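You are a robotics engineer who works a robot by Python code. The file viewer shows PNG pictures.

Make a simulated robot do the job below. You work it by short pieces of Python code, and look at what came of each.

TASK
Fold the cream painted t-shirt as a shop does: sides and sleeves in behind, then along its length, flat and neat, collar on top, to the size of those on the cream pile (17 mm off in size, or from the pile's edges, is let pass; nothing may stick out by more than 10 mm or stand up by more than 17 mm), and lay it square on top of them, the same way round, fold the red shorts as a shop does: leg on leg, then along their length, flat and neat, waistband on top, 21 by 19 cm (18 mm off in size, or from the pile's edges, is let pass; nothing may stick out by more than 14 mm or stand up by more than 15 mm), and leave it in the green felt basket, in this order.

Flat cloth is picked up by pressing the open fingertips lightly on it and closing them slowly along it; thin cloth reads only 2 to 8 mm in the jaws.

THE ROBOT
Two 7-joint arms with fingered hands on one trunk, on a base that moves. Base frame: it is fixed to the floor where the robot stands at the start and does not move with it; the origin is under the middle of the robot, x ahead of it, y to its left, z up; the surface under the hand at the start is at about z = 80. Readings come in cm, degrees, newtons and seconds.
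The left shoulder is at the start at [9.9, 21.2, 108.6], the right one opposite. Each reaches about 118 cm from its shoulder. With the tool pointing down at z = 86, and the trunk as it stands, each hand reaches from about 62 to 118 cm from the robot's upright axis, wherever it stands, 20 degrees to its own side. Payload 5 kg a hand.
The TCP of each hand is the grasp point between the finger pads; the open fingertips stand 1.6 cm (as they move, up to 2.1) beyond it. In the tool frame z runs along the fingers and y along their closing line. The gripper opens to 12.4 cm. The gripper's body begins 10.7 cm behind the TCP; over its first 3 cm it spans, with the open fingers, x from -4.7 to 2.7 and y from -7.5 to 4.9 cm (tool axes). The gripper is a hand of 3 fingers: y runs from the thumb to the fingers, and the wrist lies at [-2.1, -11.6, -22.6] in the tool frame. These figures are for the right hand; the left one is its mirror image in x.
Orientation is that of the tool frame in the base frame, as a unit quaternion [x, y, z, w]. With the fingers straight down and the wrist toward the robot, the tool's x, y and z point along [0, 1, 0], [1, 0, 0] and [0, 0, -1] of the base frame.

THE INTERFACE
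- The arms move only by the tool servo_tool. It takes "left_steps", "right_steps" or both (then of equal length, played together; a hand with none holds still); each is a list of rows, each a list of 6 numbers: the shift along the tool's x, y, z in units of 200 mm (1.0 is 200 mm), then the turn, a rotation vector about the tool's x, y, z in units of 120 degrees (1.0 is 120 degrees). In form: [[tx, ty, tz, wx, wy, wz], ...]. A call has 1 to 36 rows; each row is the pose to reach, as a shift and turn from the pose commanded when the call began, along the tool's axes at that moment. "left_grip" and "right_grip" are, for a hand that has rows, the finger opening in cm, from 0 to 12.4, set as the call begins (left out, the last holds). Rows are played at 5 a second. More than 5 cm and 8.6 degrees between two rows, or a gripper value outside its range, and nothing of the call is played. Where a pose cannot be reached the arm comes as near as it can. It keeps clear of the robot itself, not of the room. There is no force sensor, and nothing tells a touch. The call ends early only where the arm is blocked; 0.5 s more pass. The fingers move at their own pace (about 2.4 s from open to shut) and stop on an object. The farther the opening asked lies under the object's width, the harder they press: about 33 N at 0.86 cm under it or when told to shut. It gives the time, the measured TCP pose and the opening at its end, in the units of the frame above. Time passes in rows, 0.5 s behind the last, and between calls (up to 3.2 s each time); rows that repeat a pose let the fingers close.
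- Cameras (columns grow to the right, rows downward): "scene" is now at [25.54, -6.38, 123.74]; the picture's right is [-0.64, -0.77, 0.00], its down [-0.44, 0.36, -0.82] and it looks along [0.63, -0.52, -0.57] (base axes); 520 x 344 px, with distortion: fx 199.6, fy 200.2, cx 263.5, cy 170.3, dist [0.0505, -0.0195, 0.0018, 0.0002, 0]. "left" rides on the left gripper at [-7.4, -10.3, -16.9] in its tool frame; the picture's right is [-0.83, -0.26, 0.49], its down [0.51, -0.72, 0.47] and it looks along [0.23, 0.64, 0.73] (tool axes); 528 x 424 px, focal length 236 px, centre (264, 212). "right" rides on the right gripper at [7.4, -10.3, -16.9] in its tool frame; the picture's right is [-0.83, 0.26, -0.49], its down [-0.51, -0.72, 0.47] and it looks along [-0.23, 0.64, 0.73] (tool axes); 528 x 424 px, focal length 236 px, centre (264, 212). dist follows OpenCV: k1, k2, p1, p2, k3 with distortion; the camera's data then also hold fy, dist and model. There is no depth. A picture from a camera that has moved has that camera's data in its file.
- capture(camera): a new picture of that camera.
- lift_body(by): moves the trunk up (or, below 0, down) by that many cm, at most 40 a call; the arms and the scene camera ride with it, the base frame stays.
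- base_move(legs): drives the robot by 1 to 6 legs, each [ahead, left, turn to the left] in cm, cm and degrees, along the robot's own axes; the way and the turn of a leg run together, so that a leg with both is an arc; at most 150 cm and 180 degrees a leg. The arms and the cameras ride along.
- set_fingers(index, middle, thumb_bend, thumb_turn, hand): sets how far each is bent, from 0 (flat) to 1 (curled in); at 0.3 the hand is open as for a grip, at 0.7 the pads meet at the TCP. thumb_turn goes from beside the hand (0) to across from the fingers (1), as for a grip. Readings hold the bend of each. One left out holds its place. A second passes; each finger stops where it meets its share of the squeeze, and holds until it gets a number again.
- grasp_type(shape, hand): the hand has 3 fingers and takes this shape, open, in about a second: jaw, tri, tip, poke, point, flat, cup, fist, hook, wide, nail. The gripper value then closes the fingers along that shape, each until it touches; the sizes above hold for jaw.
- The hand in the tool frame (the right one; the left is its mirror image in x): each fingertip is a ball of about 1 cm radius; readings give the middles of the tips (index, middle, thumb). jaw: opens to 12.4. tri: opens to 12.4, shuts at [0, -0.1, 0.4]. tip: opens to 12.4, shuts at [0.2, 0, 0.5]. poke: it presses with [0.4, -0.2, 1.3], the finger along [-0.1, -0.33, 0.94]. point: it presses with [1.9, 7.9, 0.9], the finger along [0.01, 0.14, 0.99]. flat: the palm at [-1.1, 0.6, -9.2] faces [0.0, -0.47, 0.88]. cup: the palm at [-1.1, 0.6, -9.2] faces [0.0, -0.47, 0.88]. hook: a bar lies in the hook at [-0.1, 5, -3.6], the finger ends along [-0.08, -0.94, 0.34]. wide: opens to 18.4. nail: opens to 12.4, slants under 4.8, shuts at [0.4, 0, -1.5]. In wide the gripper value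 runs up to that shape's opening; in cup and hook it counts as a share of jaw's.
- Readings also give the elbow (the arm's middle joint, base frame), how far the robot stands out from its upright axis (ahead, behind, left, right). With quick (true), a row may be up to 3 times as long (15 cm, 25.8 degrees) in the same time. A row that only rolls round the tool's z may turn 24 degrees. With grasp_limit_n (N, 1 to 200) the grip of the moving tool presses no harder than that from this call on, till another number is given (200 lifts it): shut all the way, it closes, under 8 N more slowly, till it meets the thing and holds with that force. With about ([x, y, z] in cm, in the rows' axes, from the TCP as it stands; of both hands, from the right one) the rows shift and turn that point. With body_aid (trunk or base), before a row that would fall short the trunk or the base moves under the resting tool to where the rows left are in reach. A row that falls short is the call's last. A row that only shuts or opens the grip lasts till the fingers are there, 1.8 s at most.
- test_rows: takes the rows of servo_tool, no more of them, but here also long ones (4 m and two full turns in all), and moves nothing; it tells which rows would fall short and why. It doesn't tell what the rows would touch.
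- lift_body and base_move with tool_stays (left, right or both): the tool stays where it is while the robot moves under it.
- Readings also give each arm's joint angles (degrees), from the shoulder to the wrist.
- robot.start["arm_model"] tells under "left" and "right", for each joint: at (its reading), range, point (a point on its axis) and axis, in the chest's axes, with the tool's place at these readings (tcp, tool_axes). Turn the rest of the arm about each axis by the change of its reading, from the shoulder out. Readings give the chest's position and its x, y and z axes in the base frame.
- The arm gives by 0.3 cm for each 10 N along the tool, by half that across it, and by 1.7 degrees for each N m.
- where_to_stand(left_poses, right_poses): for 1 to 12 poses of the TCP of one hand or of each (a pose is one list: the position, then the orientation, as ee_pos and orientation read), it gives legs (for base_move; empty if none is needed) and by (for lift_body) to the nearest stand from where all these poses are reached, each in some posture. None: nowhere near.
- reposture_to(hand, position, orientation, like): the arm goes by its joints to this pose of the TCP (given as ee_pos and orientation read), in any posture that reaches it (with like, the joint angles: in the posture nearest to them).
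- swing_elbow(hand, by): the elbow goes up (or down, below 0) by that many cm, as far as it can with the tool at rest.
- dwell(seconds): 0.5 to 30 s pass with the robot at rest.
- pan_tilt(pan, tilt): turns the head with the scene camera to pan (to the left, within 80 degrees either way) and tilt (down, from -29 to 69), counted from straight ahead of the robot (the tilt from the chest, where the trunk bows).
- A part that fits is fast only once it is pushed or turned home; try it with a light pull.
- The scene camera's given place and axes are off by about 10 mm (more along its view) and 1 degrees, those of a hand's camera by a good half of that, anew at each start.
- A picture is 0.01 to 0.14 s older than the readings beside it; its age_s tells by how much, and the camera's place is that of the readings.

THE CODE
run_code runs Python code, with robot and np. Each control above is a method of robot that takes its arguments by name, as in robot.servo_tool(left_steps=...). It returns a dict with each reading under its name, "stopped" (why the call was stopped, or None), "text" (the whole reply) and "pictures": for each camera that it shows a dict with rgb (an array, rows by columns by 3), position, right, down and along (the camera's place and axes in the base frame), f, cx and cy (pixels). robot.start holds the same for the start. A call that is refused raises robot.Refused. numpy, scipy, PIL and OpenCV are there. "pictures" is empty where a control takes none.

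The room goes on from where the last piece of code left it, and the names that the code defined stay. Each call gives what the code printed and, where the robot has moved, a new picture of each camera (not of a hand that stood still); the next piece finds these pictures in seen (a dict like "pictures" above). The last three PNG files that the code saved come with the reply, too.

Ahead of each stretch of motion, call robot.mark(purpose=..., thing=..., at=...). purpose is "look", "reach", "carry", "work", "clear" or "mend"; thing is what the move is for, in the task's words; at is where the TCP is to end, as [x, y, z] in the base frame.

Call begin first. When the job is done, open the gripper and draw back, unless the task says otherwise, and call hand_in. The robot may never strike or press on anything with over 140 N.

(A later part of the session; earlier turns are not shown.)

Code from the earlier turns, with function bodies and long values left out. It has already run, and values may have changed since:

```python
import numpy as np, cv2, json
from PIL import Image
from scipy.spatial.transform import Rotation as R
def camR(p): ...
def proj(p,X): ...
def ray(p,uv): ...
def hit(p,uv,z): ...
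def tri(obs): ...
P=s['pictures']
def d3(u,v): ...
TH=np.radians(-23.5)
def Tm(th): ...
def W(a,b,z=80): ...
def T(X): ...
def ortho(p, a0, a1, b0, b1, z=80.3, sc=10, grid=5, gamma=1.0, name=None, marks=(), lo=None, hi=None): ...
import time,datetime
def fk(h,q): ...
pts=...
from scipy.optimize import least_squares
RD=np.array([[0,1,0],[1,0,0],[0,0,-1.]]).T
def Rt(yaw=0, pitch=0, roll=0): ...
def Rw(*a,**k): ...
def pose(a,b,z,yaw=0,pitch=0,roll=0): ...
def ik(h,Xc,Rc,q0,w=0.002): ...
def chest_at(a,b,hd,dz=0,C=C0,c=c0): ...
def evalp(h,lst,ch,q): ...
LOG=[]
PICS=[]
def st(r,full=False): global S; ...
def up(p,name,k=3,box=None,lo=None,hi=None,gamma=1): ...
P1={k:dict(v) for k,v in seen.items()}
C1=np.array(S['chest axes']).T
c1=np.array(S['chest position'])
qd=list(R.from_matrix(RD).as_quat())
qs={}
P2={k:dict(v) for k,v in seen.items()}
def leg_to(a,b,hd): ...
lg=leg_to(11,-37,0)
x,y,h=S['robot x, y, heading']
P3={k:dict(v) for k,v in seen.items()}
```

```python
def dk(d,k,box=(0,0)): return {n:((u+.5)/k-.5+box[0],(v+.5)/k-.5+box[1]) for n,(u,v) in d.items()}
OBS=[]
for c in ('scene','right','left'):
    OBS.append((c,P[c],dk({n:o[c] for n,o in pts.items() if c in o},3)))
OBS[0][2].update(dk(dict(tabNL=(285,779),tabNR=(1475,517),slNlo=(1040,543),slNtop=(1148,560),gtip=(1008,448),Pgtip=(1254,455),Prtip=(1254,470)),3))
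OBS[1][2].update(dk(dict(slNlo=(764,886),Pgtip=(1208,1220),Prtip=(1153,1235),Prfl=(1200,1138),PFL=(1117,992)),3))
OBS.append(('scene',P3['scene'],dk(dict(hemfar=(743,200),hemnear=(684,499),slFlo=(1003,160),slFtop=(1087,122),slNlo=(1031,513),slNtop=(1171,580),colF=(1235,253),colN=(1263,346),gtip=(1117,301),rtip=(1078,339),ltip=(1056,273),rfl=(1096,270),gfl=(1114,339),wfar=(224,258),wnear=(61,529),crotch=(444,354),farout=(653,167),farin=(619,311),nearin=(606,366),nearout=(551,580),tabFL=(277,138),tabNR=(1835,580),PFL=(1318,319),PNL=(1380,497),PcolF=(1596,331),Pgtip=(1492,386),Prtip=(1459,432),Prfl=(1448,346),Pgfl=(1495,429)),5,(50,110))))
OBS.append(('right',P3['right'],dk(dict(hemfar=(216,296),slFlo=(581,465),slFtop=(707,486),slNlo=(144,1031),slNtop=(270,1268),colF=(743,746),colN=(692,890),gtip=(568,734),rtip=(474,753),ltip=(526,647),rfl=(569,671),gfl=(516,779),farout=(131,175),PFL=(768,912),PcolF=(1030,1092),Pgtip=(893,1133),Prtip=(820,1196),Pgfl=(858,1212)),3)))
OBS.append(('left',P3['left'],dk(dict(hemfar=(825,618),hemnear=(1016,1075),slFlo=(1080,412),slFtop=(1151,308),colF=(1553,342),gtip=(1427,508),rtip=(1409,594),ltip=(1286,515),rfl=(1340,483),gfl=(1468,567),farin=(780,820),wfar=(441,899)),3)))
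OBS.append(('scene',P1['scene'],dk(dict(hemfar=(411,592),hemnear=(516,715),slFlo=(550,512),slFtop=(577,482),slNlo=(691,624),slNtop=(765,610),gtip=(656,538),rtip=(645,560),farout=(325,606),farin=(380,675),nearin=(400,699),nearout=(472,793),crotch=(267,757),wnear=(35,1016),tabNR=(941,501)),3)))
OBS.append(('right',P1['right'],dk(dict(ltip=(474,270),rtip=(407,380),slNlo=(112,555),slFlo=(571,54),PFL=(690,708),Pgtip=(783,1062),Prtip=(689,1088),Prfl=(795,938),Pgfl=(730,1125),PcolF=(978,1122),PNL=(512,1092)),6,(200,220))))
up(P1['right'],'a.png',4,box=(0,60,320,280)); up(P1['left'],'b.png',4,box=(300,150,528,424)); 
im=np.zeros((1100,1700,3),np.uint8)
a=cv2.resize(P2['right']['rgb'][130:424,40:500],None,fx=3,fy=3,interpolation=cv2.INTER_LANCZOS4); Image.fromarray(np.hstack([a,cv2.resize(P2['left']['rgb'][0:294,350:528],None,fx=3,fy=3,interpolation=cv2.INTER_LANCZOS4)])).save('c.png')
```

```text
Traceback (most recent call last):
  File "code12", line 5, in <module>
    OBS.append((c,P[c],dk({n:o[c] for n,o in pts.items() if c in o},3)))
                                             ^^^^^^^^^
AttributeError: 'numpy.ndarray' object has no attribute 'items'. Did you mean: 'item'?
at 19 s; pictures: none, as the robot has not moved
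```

```python
pts0={'wfar':dict(scene=(444,478),right=(499,121),left=(937,672)),
'wnear':dict(scene=(414,629),right=(194,133),left=(968,1076)),
'crotch':dict(scene=(620,513),right=(536,311),left=(1290,809)),
'farout':dict(scene=(689,417),right=(785,355),left=(1421,451)),
'farin':dict(scene=(717,483),right=(668,407),left=(1574,727)),
'nearin':dict(scene=(728,506),right=(616,430)),
'nearout':dict(scene=(774,609),right=(407,518)),
'tabFL':dict(scene=(431,428),right=(610,110),left=(890,514)),
'hemfar':dict(scene=(756,427),right=(818,438)),
'hemnear':dict(scene=(829,560),right=(556,572))}
OBS=[]
for c in ('scene','right','left'):
    OBS.append((c,P[c],dk({n:o[c] for n,o in pts0.items() if c in o},3)))
OBS[0][2].update(dk(dict(tabNL=(285,779),tabNR=(1475,517),slNlo=(1040,543),slNtop=(1148,560),gtip=(1008,448),Pgtip=(1254,455),Prtip=(1254,470)),3))
OBS[1][2].update(dk(dict(slNlo=(764,886),Pgtip=(1208,1220),Prtip=(1153,1235),Prfl=(1200,1138),PFL=(1117,992)),3))
OBS.append(('scene',P3['scene'],dk(dict(hemfar=(743,200),hemnear=(684,499),slFlo=(1003,160),slFtop=(1087,122),slNlo=(1031,513),slNtop=(1171,580),colF=(1235,253),colN=(1263,346),gtip=(1117,301),rtip=(1078,339),ltip=(1056,273),rfl=(1096,270),gfl=(1114,339),wfar=(224,258),wnear=(61,529),crotch=(444,354),farout=(653,167),farin=(619,311),nearin=(606,366),nearout=(551,580),tabFL=(277,138),tabNR=(1835,580),PFL=(1318,319),PNL=(1380,497),PcolF=(1596,331),Pgtip=(1492,386),Prtip=(1459,432),Prfl=(1448,346),Pgfl=(1495,429)),5,(50,110))))
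OBS.append(('right',P3['right'],dk(dict(hemfar=(216,296),slFlo=(581,465),slFtop=(707,486),slNlo=(144,1031),slNtop=(270,1268),colF=(743,746),colN=(692,890),gtip=(568,734),rtip=(474,753),ltip=(526,647),rfl=(569,671),gfl=(516,779),farout=(131,175),PFL=(768,912),PcolF=(1030,1092),Pgtip=(893,1133),Prtip=(820,1196),Pgfl=(858,1212)),3)))
OBS.append(('left',P3['left'],dk(dict(hemfar=(825,618),hemnear=(1016,1075),slFlo=(1080,412),slFtop=(1151,308),colF=(1553,342),gtip=(1427,508),rtip=(1409,594),ltip=(1286,515),rfl=(1340,483),gfl=(1468,567),farin=(780,820),wfar=(441,899)),3)))
OBS.append(('scene',P1['scene'],dk(dict(hemfar=(411,592),hemnear=(516,715),slFlo=(550,512),slFtop=(577,482),slNlo=(691,624),slNtop=(765,610),gtip=(656,538),rtip=(645,560),farout=(325,606),farin=(380,675),nearin=(400,699),nearout=(472,793),crotch=(267,757),wnear=(35,1016),tabNR=(941,501)),3)))
OBS.append(('right',P1['right'],dk(dict(ltip=(474,270),rtip=(407,380),slNlo=(112,555),slFlo=(571,54),PFL=(690,708),Pgtip=(783,1062),Prtip=(689,1088),Prfl=(795,938),Pgfl=(730,1125),PcolF=(978,1122),PNL=(512,1092)),6,(200,220))))
up(P1['right'],'a.png',4,box=(0,60,320,280)); up(P1['left'],'b.png',4,box=(300,150,528,424)); 
a=cv2.resize(P2['right']['rgb'][130:424,40:500],None,fx=3,fy=3,interpolation=cv2.INTER_LANCZOS4); Image.fromarray(np.hstack([a,cv2.resize(P2['left']['rgb'][0:294,350:528],None,fx=3,fy=3,interpolation=cv2.INTER_LANCZOS4)])).save('c.png')
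```

```text
at 19 s; pictures: a.png, b.png, c.png
```

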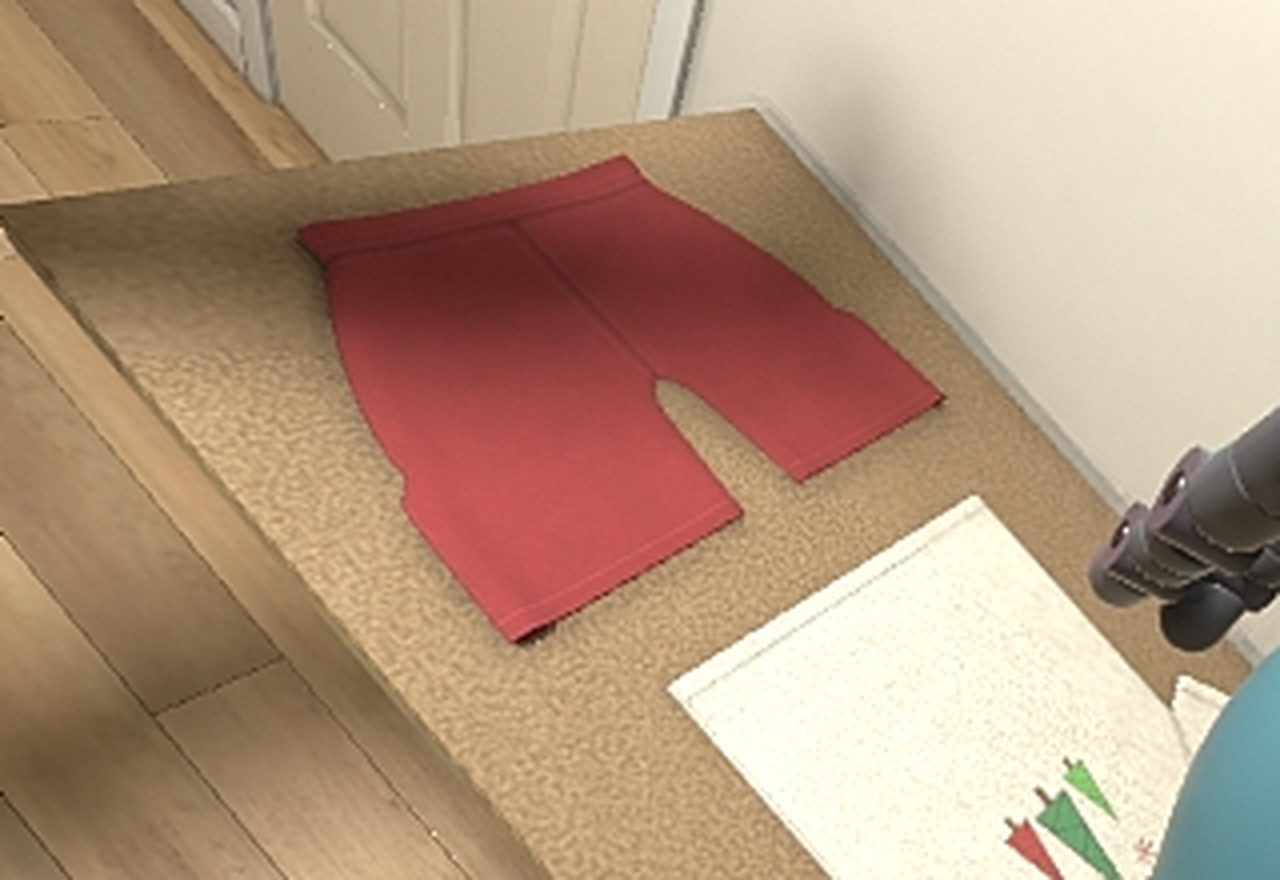

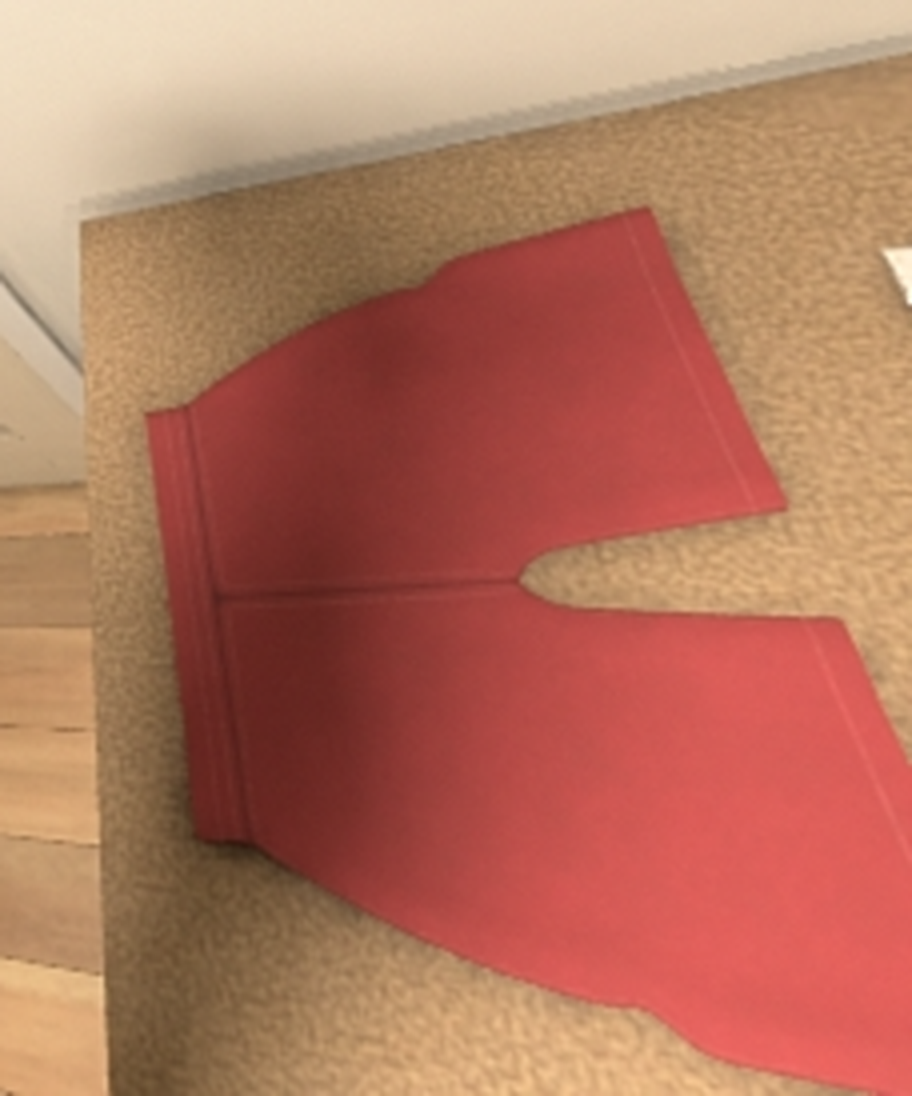

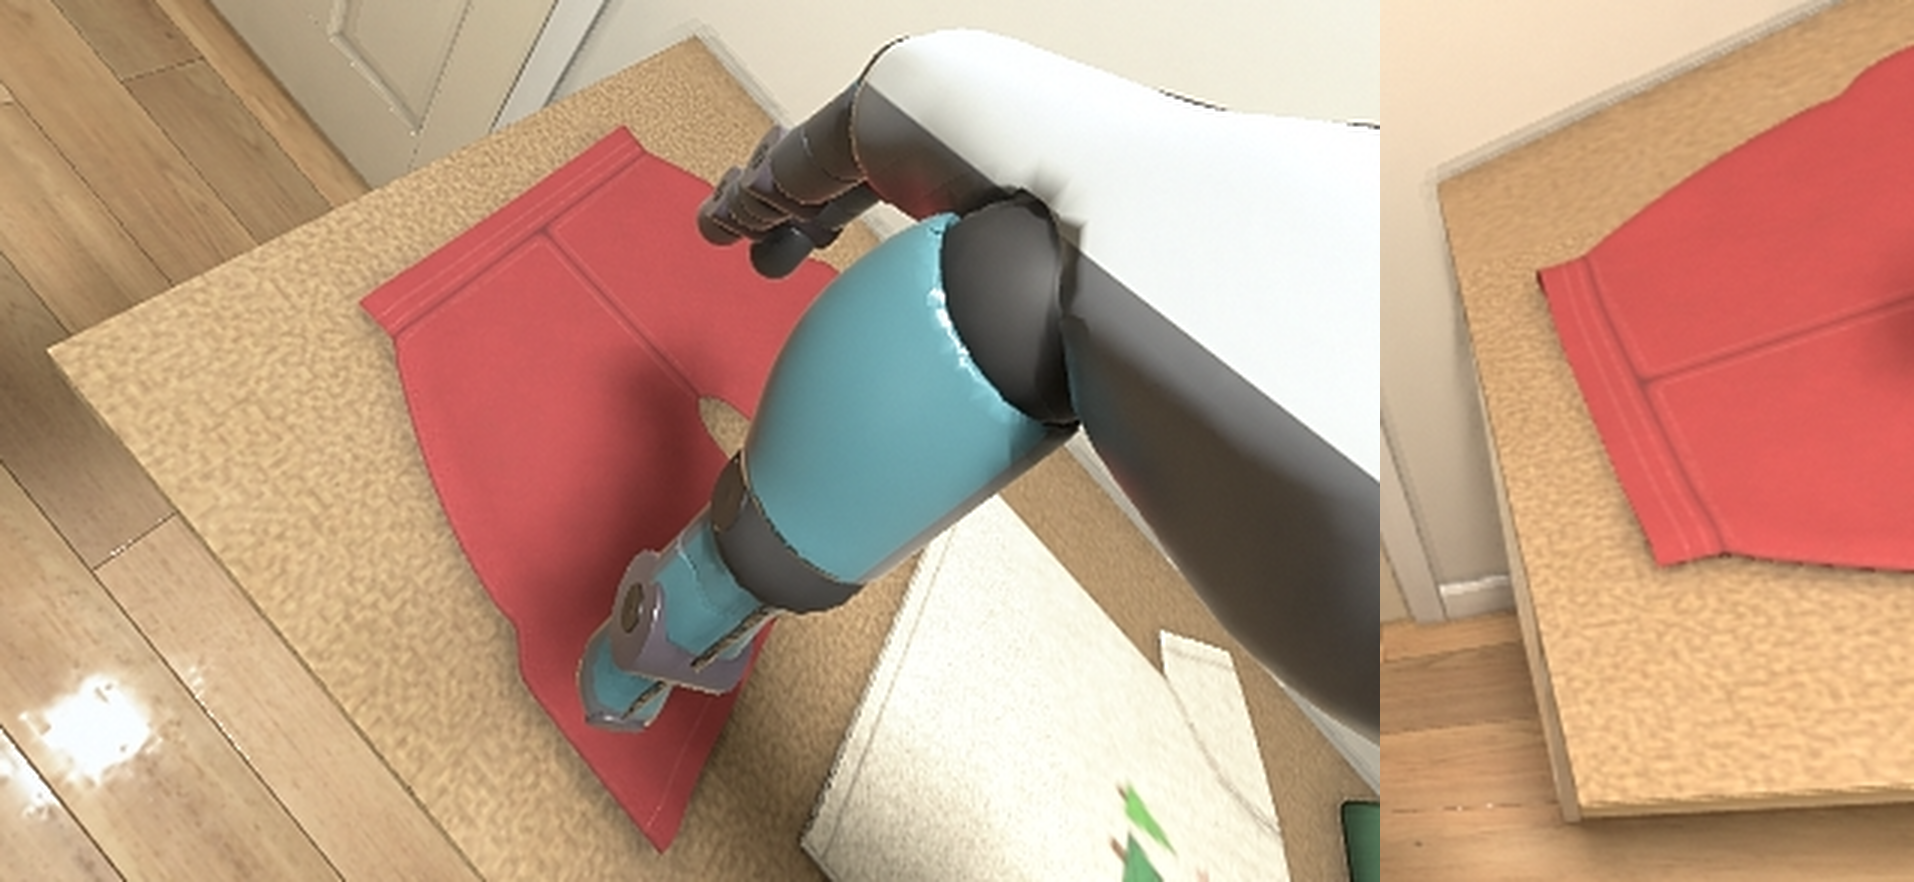

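```python
OBS[-1][2].update(dk(dict(tabFL=(757,109),wfar=(625,155),wnear=(298,234),crotch=(656,379),farout=(945,396),farin=(800,481),nearin=(744,513),nearout=(515,642),hemfar=(976,495),hemnear=(667,686),wmid=(515,223)),4,(0,60)))
OBS.append(('left',P1['left'],dk(dict(tabFL=(81,222),wfar=(146,414),wnear=(198,838),crotch=(519,581),farout=(650,207),farin=(788,508),nearin=(843,619),hemfar=(884,249),wmid=(219,597)),4,(300,150))))
OBS.append(('right',P2['right'],dk(dict(tabFL=(697,37),tabNL=(48,350),wfar=(625,127),wnear=(359,301),crotch=(702,398),nearout=(664,853),hemnear=(801,846),slFlo=(1160,631),slFtop=(1229,651),wmid=(547,231)),3,(40,130))))
OBS.append(('left',P2['left'],dk(dict(tabFL=(1437-1380,184),tabNL=(1581-1380,802),wfar=(1537-1380,270),wnear=(1660-1380,565),wmid=(1645-1380,382)),3,(350,0))))
OBS[2][2].update(dk(dict(wmid=(997,838)),3)); OBS[1][2].update(dk(dict(wmid=(402,162)),3))
OBS[5][2].update(dk(dict(wmid=(478,1040)),3)); OBS[3][2].update(dk(dict(wmid=(207,376)),5,(50,110)))
def corr(p,d):
    q=dict(p); M=camR(p); q['position']=np.array(p['position'])+M.T@d[:3]
    M2=R.from_rotvec(np.radians(d[3:6])).as_matrix()@M
    q['right'],q['down'],q['along']=M2; return q
cams=['scene','left','right']
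def BA(OBS):
    names=sorted({n for _,_,o in OBS for n in o if sum(n in oo for _,_,oo in OBS)>=2})
    X0=np.array([tri([(p,o[n]) for _,p,o in OBS if n in o])[0] for n in names])
    tabs=[i for i,n in enumerate(names) if n.startswith('tab')]
    flat=[i for i,n in enumerate(names) if n in('gtip','rtip','ltip','rfl','gfl')]
    nO=len(OBS)
    def f(x):
        D=x[:18].reshape(3,6); E=x[18:18+6*nO].reshape(nO,6); zt=x[18+6*nO]; X=x[19+6*nO:].reshape(-1,3)
        r=[]
        for j,(c,p,o) in enumerate(OBS):
            q=corr(p,D[cams.index(c)]+E[j]); ns=[n for n in o if n in names]
            sig=np.array([1.2 if n[0]=='P' else .45 for n in ns])[:,None]
            r.append(((proj(q,X[[names.index(n) for n in ns]])-np.array([o[n] for n in ns]))/sig).ravel())
        r.append((D/np.array([[.7,.7,1,.7,.7,.7],[.4,.4,.5,.4,.4,.4],[.4,.4,.5,.4,.4,.4]])).ravel())
        r.append((E/np.array([.1,.1,.1,.1,.1,.1])).ravel())
        r.append((X[tabs,2]-zt)/.03); r.append((X[flat,2]-zt-.3)/.1)
        return np.concatenate(r)
    x0=np.r_[np.zeros(18+6*nO),80,X0.ravel()]
    so=least_squares(f,x0,loss='soft_l1')
    x=so.x; cov=np.linalg.inv(so.jac.T@so.jac)
    print('rms',np.sqrt(np.mean(so.fun**2)),'zt',x[18+6*nO],'+-',np.sqrt(cov[18+6*nO,18+6*nO]))
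    return dict(zip(cams,x[:18].reshape(3,6))),dict(zip(names,x[19+6*nO:].reshape(-1,3)))
CAL,PT=BA(OBS)
for c in CAL: print(c,CAL[c].round(2))
for n in PT: print(n,T(PT[n]).round(2))
def cc(c,p=None): return corr(p if p is not None else seen[c],CAL[c])
ortho(cc('scene',P3['scene']),60,125,-95,-5,z=80.3,sc=16,name='a.png',gamma=2);
ortho(cc('right',P3['right']),60,125,-95,-5,z=80.3,sc=16,name='b.png',gamma=2);
```

```text
rms 0.6386148951734063 zt 80.10539367224473 +- 0.39042830745151236
scene [-0.32  0.05  0.82  0.31 -0.53  0.27]
left [ 0.33  0.2  -0.32 -0.01  0.06 -0.38]
right [-0.17 -0.37 -0.27  0.14 -0.02 -0.18]
PFL [ 85.87 -63.2   82.62]
PNL [ 67.04 -61.7   86.3 ]
PcolF [ 82.89 -84.57  82.73]
Pgfl [ 73.56 -72.39  83.66]
Pgtip [ 77.51 -74.01  83.34]
Prfl [ 81.68 -72.14  83.47]
Prtip [ 73.61 -70.08  83.44]
colF [ 96.81 -58.72  80.12]
colN [ 86.16 -59.05  79.51]
crotch [89.79  7.69 80.42]
farin [93.11 -5.04 80.79]
farout [112.22  -4.17  80.99]
gfl [ 87.24 -46.26  80.41]
gtip [ 91.32 -47.45  80.4 ]
hemfar [107.31 -13.51  80.49]
hemnear [ 74.21 -13.79  80.62]
ltip [ 95.22 -42.41  80.39]
nearin [87.44 -5.4  80.57]
nearout [68.41 -6.41 81.  ]
rfl [ 95.26 -45.65  80.44]
rtip [ 87.44 -43.42  80.4 ]
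slFlo [111.6  -38.2   80.52]
slFtop [117.65 -47.39  80.24]
slNlo [ 70.72 -38.5   80.63]
slNtop [ 65.17 -47.78  80.53]
tabFL [120.36  33.15  80.11]
tabNL [62.21 33.2  80.11]
tabNR [ 62.03 -92.63  80.1 ]
wfar [101.49  28.18  81.86]
wmid [88.91 24.46 80.73]
wnear [75.03 26.93 81.08]
at 19 s; pictures: a.png, b.png
```

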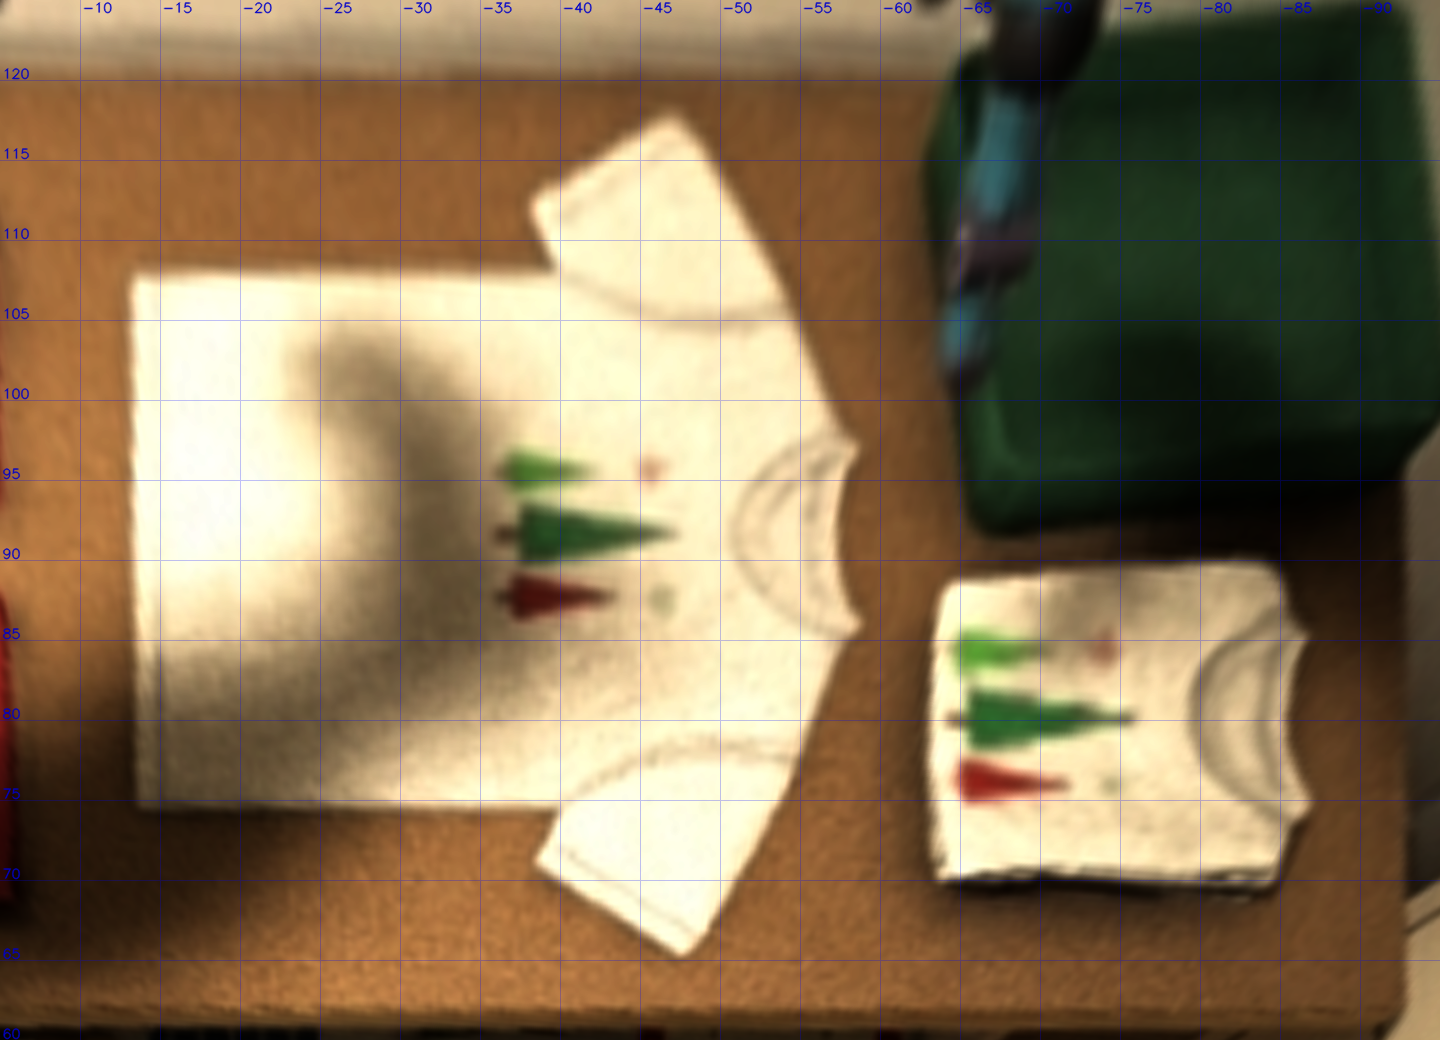

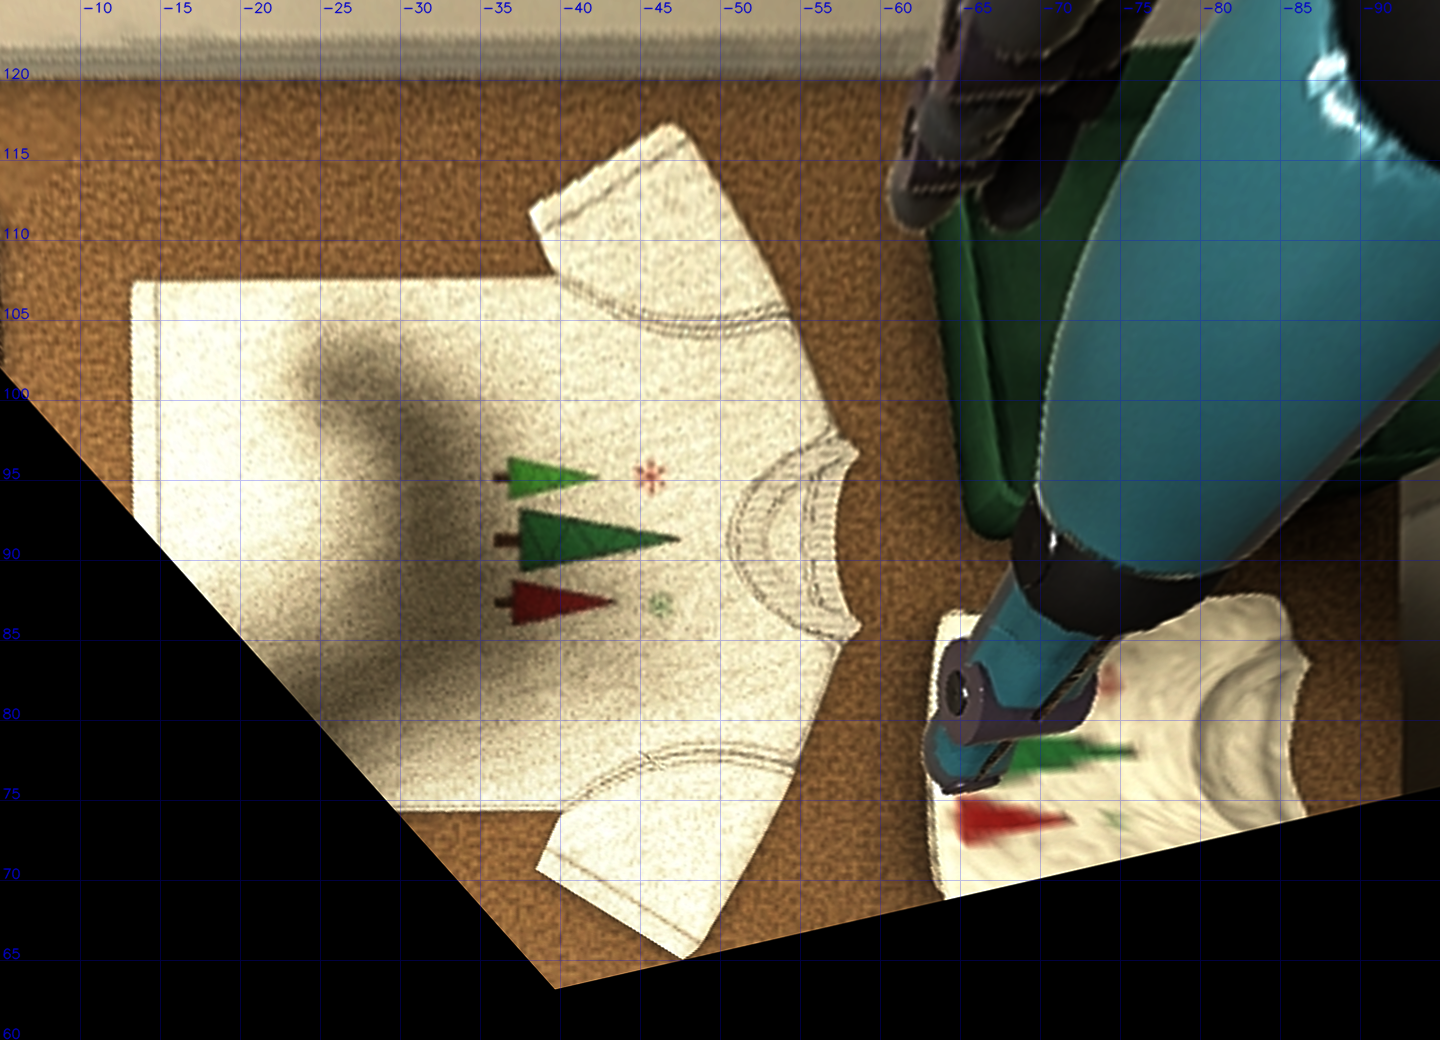

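```python
ims=[ortho(cc(c,p),64,92,-90,-58,z=83.0,sc=24,grid=2,gamma=1.5) for c,p in (('scene',P3['scene']),('right',P3['right']),('right',P1['right']),('right',P['right']))]
Image.fromarray(np.vstack([np.hstack(ims[:2]),np.hstack(ims[2:])])).save('a.png')
up(P3['scene'],'b.png',14,box=(300,160,395,220))
```

```text
at 19 s; pictures: a.png, b.png
```

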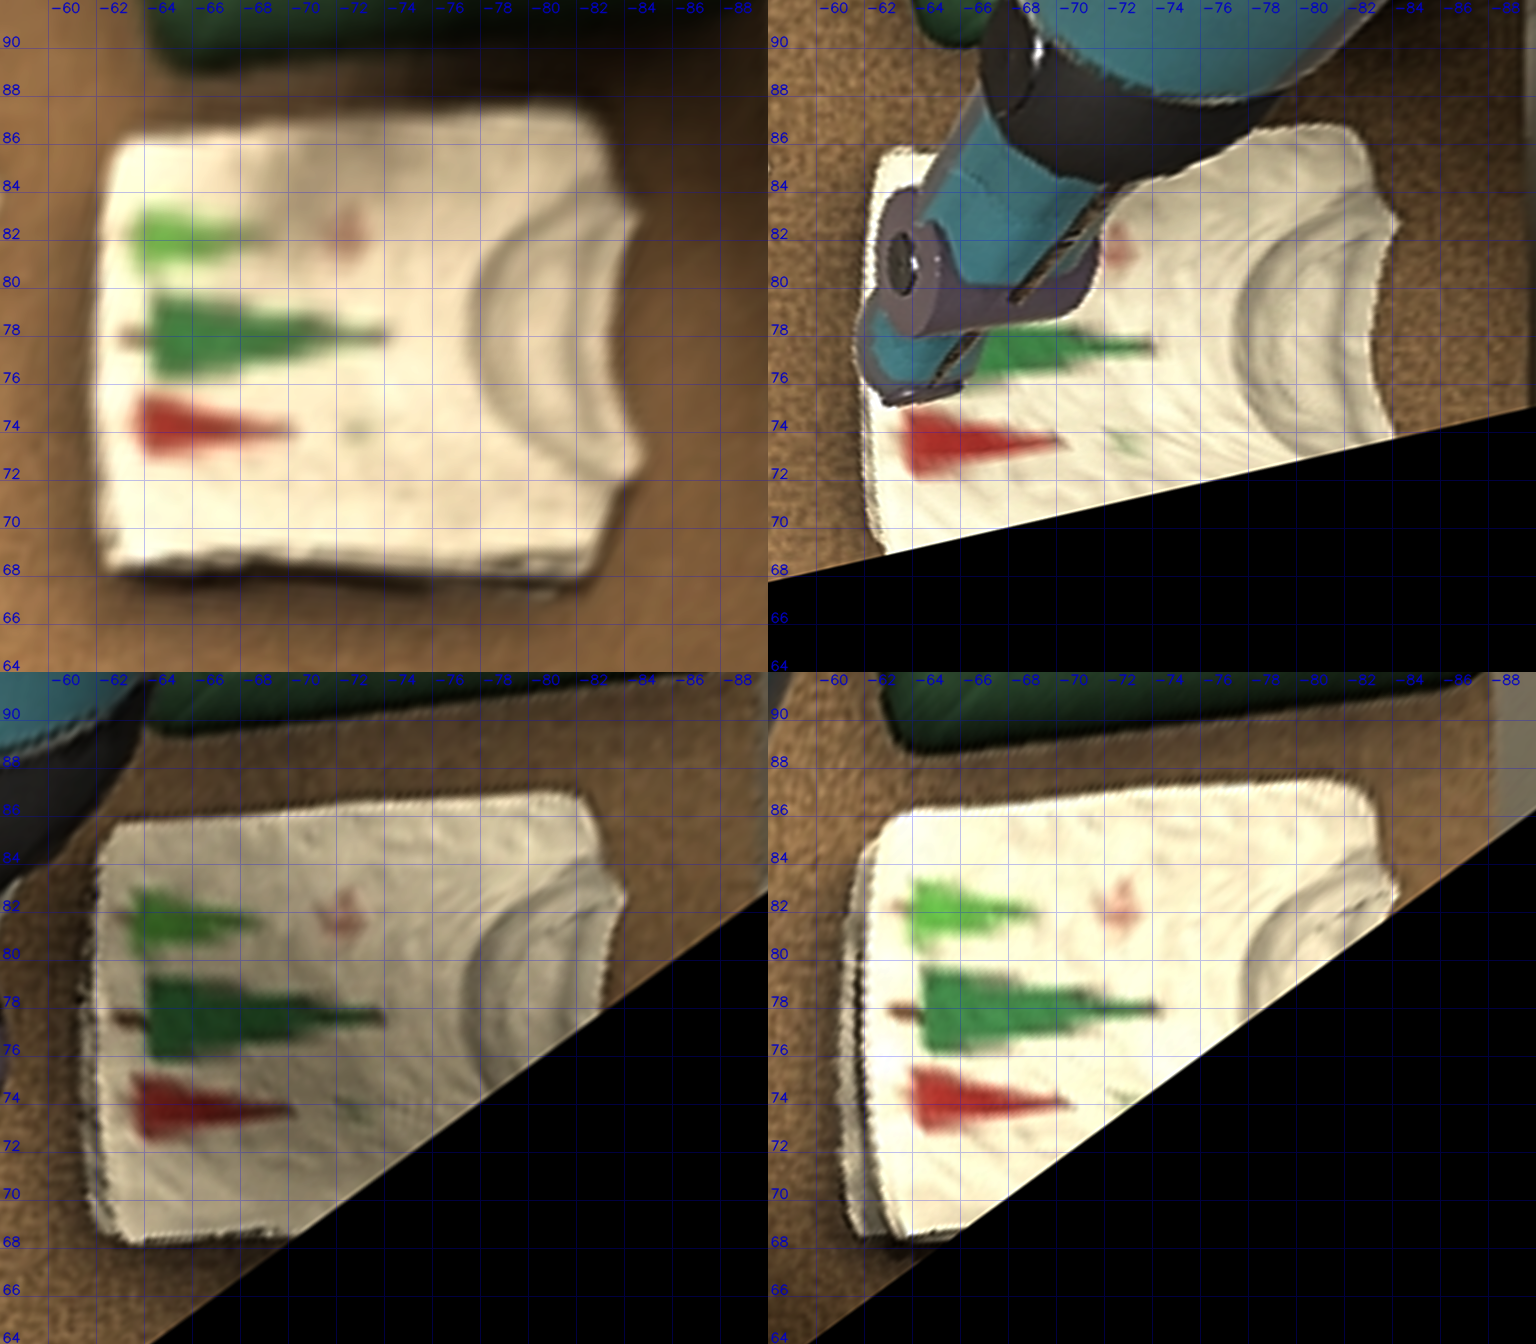

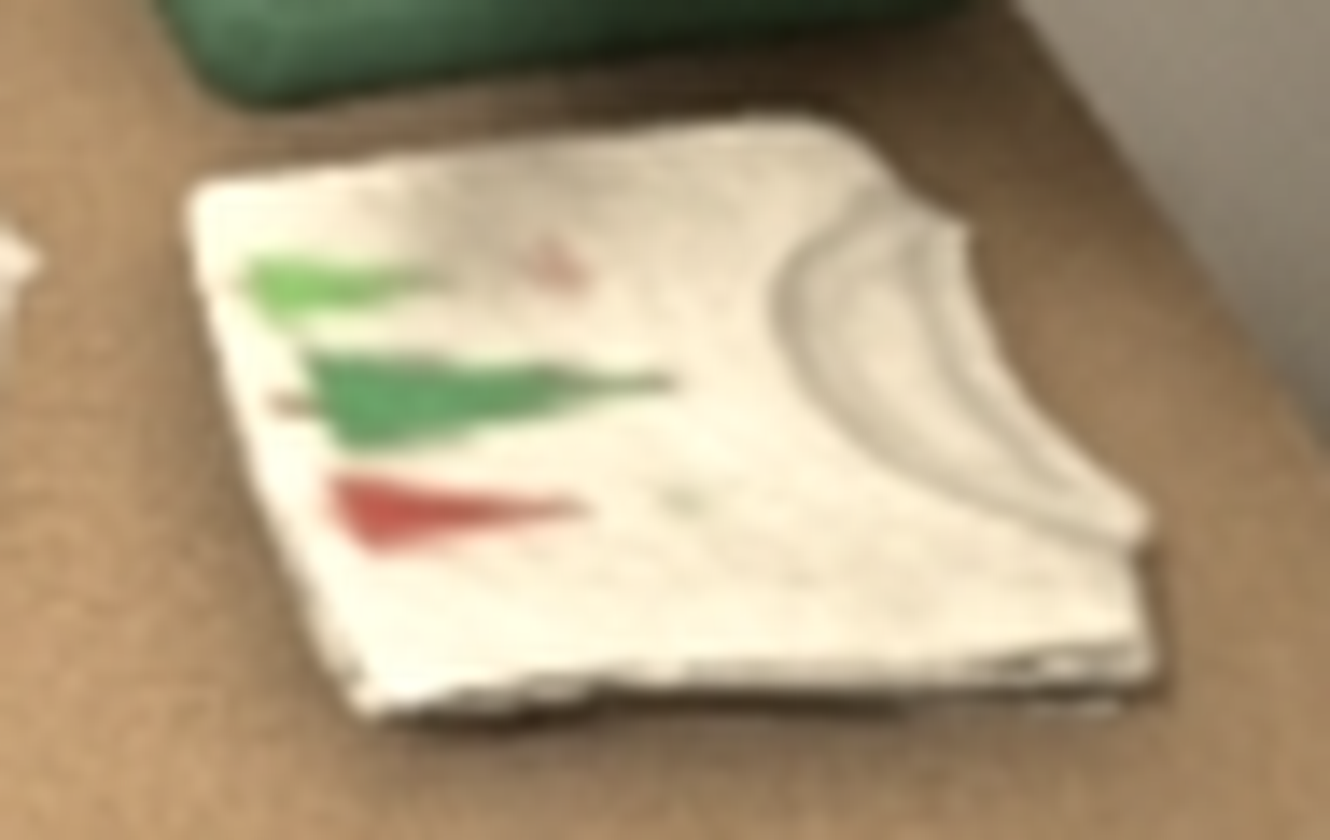

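```python
from scipy.interpolate import CubicSpline, PchipInterpolator
CMD={}
def sync(hs=('left','right')):
    for h in hs: CMD[h]=(np.array(S[h+'_ee_pos'],float),R.from_quat(S[h+'_orientation']).as_matrix())
def cur(h):
    p,Rm=CMD[h]; M=Tm(TH).T@Rm
    # M = Rz(yaw) RD Rx(-pitch) Ry(roll) = RD Rz(-yaw) Rx(-pitch) Ry(roll)
    e=R.from_matrix(RD.T@M).as_euler('ZXY',degrees=True)
    return np.r_[T(p),-e[0],-e[1],e[2]]
def full(w): return np.r_[np.array(w,float),np.zeros(6-len(w))]
def plan(wps,n,ease=True,ts=None):
    out={}
    for h,wp in wps.items():
        Wp=np.array([cur(h)]+[full(w) for w in wp])
        if ts is None:
            d=np.linalg.norm(np.diff(Wp[:,:3],axis=0),axis=1)+0.25*np.linalg.norm(np.diff(Wp[:,3:],axis=0),axis=1)+1e-6
            t=np.r_[0,np.cumsum(d)]/d.sum()
        else: t=np.r_[0,ts]
        u=np.arange(1,n+1)/n
        if ease: u=u-0.75*np.sin(2*np.pi*u)/(2*np.pi)
        out[h]=PchipInterpolator(t,Wp,axis=0)(u)
    return out
def rows_of(h,tr):
    p0,R0=CMD[h]; rows=[]
    for w in tr:
        p=W(*w[:3]); Rm=Rw(*w[3:])
        rows.append([float(v) for v in np.r_[R0.T@(p-p0)/20,np.degrees(R.from_matrix(R0.T@Rm).as_rotvec())/120]])
    return rows
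def play(trs,grip=None,test=False,**kw):
    args={h+'_steps':rows_of(h,tr) for h,tr in trs.items()}
    if test:
        r=robot.test_rows(**args); print(r['text']); return r
    if grip is not None:
        for h in trs:
            g=grip.get(h) if isinstance(grip,dict) else grip
            if g is not None: args[h+'_grip']=float(g)
    t0=time.time(); r=robot.servo_tool(**args,**kw)
    for h,tr in trs.items(): CMD[h]=(W(*tr[-1][:3]),Rw(*tr[-1][3:]))
    global S
    S=r; LOG.append({k:v for k,v in r.items() if k!='pictures'})
    for c,p in r.get('pictures',{}).items(): PICS.append((len(LOG)-1,c,p))
    print('t',r['t'],'stopped',r['stopped'],'wall %.0fs'%(time.time()-t0),[k for k in r if k not in LOG[0] and k!='pictures'])
    for h in trs:
        Rm=R.from_quat(r[h+'_orientation']).as_matrix(); p=np.array(r[h+'_ee_pos'])
        tips=np.array([T(p+Rm@np.array(t)) for t in r[h+'_fingertips']])
        print(' ',h,T(p).round(2),'err',T(p-CMD[h][0]).round(2),'rot',np.degrees(R.from_matrix(CMD[h][1].T@Rm).as_rotvec()).round(1),'w',r[h+'_gripper_width'],'tipz',tips[:,2].round(2),'tips',r[h+'_fingertips'],'elb',T(r[h+'_elbow']).round(0),'q',np.round(r[h+'_joint angles']))
    return r
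def go(n,grip=None,test=False,ease=True,ts=None,kw={},**wps):
    return play(plan(wps,n,ease,ts),grip,test,**kw)
sync()
print(cur('left'),cur('right'))
robot.mark(purpose='reach',thing='cream t-shirt, near fold line',at=list(W(81.9,-53.5,82.4)))
go(12,grip=5.0,left=[(81.45,-16.5,84.0)],right=[(81.9,-53.5,84.0)]);
```

```text
[ 8.09206837e+01 -1.65997334e+01  1.05980000e+02  3.40130235e-01
 -2.54297367e-01  3.05708447e-02] [ 8.11149905e+01 -5.35357218e+01  1.05980000e+02  8.59073980e-02
 -1.91539790e-01  1.25784475e-01]
t 21.9 stopped None wall 6s ["left joints allow a turn about the tool's z of", "right joints allow a turn about the tool's z of"]
  left [ 81.54 -16.36  83.95] err [ 0.09  0.14 -0.05] rot [-0.3 -0.   0.1] w 4.95 tipz [83.46 83.47 83.68] tips [[-0.79, 3.38, 0.51], [1.5, 3.52, 0.49], [0.01, -3.54, 0.25]] elb [ 41.  19. 106.] q [ 66.  50. -59. 112.  31. -72.  57.]
  right [ 81.82 -53.7   83.93] err [-0.08 -0.2  -0.07] rot [ 0.2  0.1 -0.1] w 4.81 tipz [83.43 83.42 83.48] tips [[0.77, 3.38, 0.49], [-1.59, 3.44, 0.5], [-0.06, -3.64, 0.46]] elb [ 43. -90. 105.] q [ 67.  47. -60. 112.  29. -74.  59.]
at 22 s; pictures: scene, right, left
```

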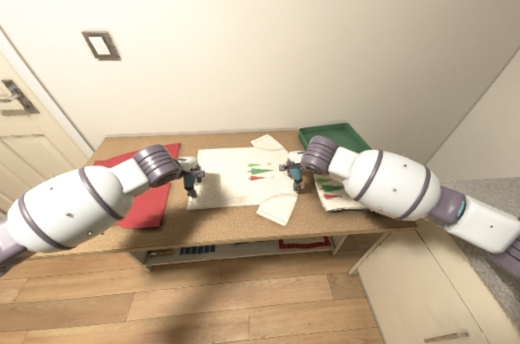

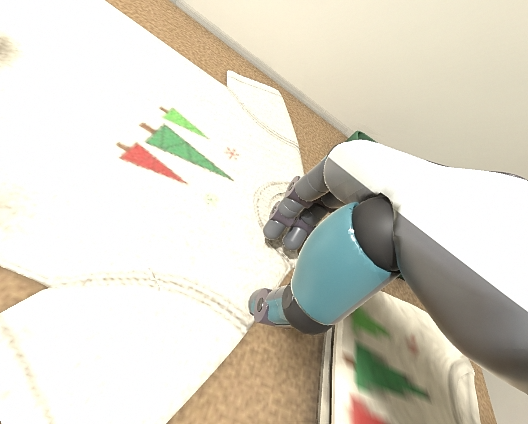

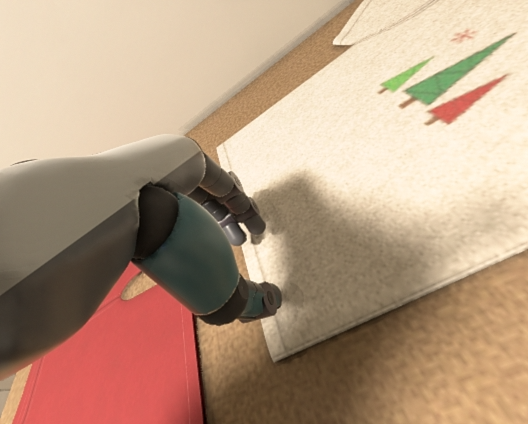

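```python
P4={k:dict(v) for k,v in seen.items()}; S4=S
def tipsW(h,S_=None):
    S_=S_ or S
    Rm=R.from_quat(S_[h+'_orientation']).as_matrix(); p=np.array(S_[h+'_ee_pos'])
    return np.array([p+Rm@np.array(t) for t in S_[h+'_fingertips']])
def over(c,name,k=3,Xs=(),gamma=1,p=None,box=None):
    p=cc(c,p); im=p['rgb']
    if gamma!=1: im=(255*(im/255.)**gamma).astype(np.uint8)
    im=cv2.resize(im,None,fx=k,fy=k,interpolation=cv2.INTER_LANCZOS4)
    for X in Xs:
        u,v=proj(p,X); cv2.drawMarker(im,(int((u+.5)*k),int((v+.5)*k)),(255,0,255),cv2.MARKER_CROSS,10,1)
    if box: im=im[box[1]*k:box[3]*k,box[0]*k:box[2]*k]
    if name: Image.fromarray(im).save(name)
    return im
for h,nm in (('left','a.png'),('right','b.png')):
    tp=tipsW(h); lo_=tp.copy(); lo_[:,2]=80.4
    over(h,nm,3,list(tp)+list(lo_),gamma=1.5)
```

```text
at 22 s; pictures: a.png, b.png
```

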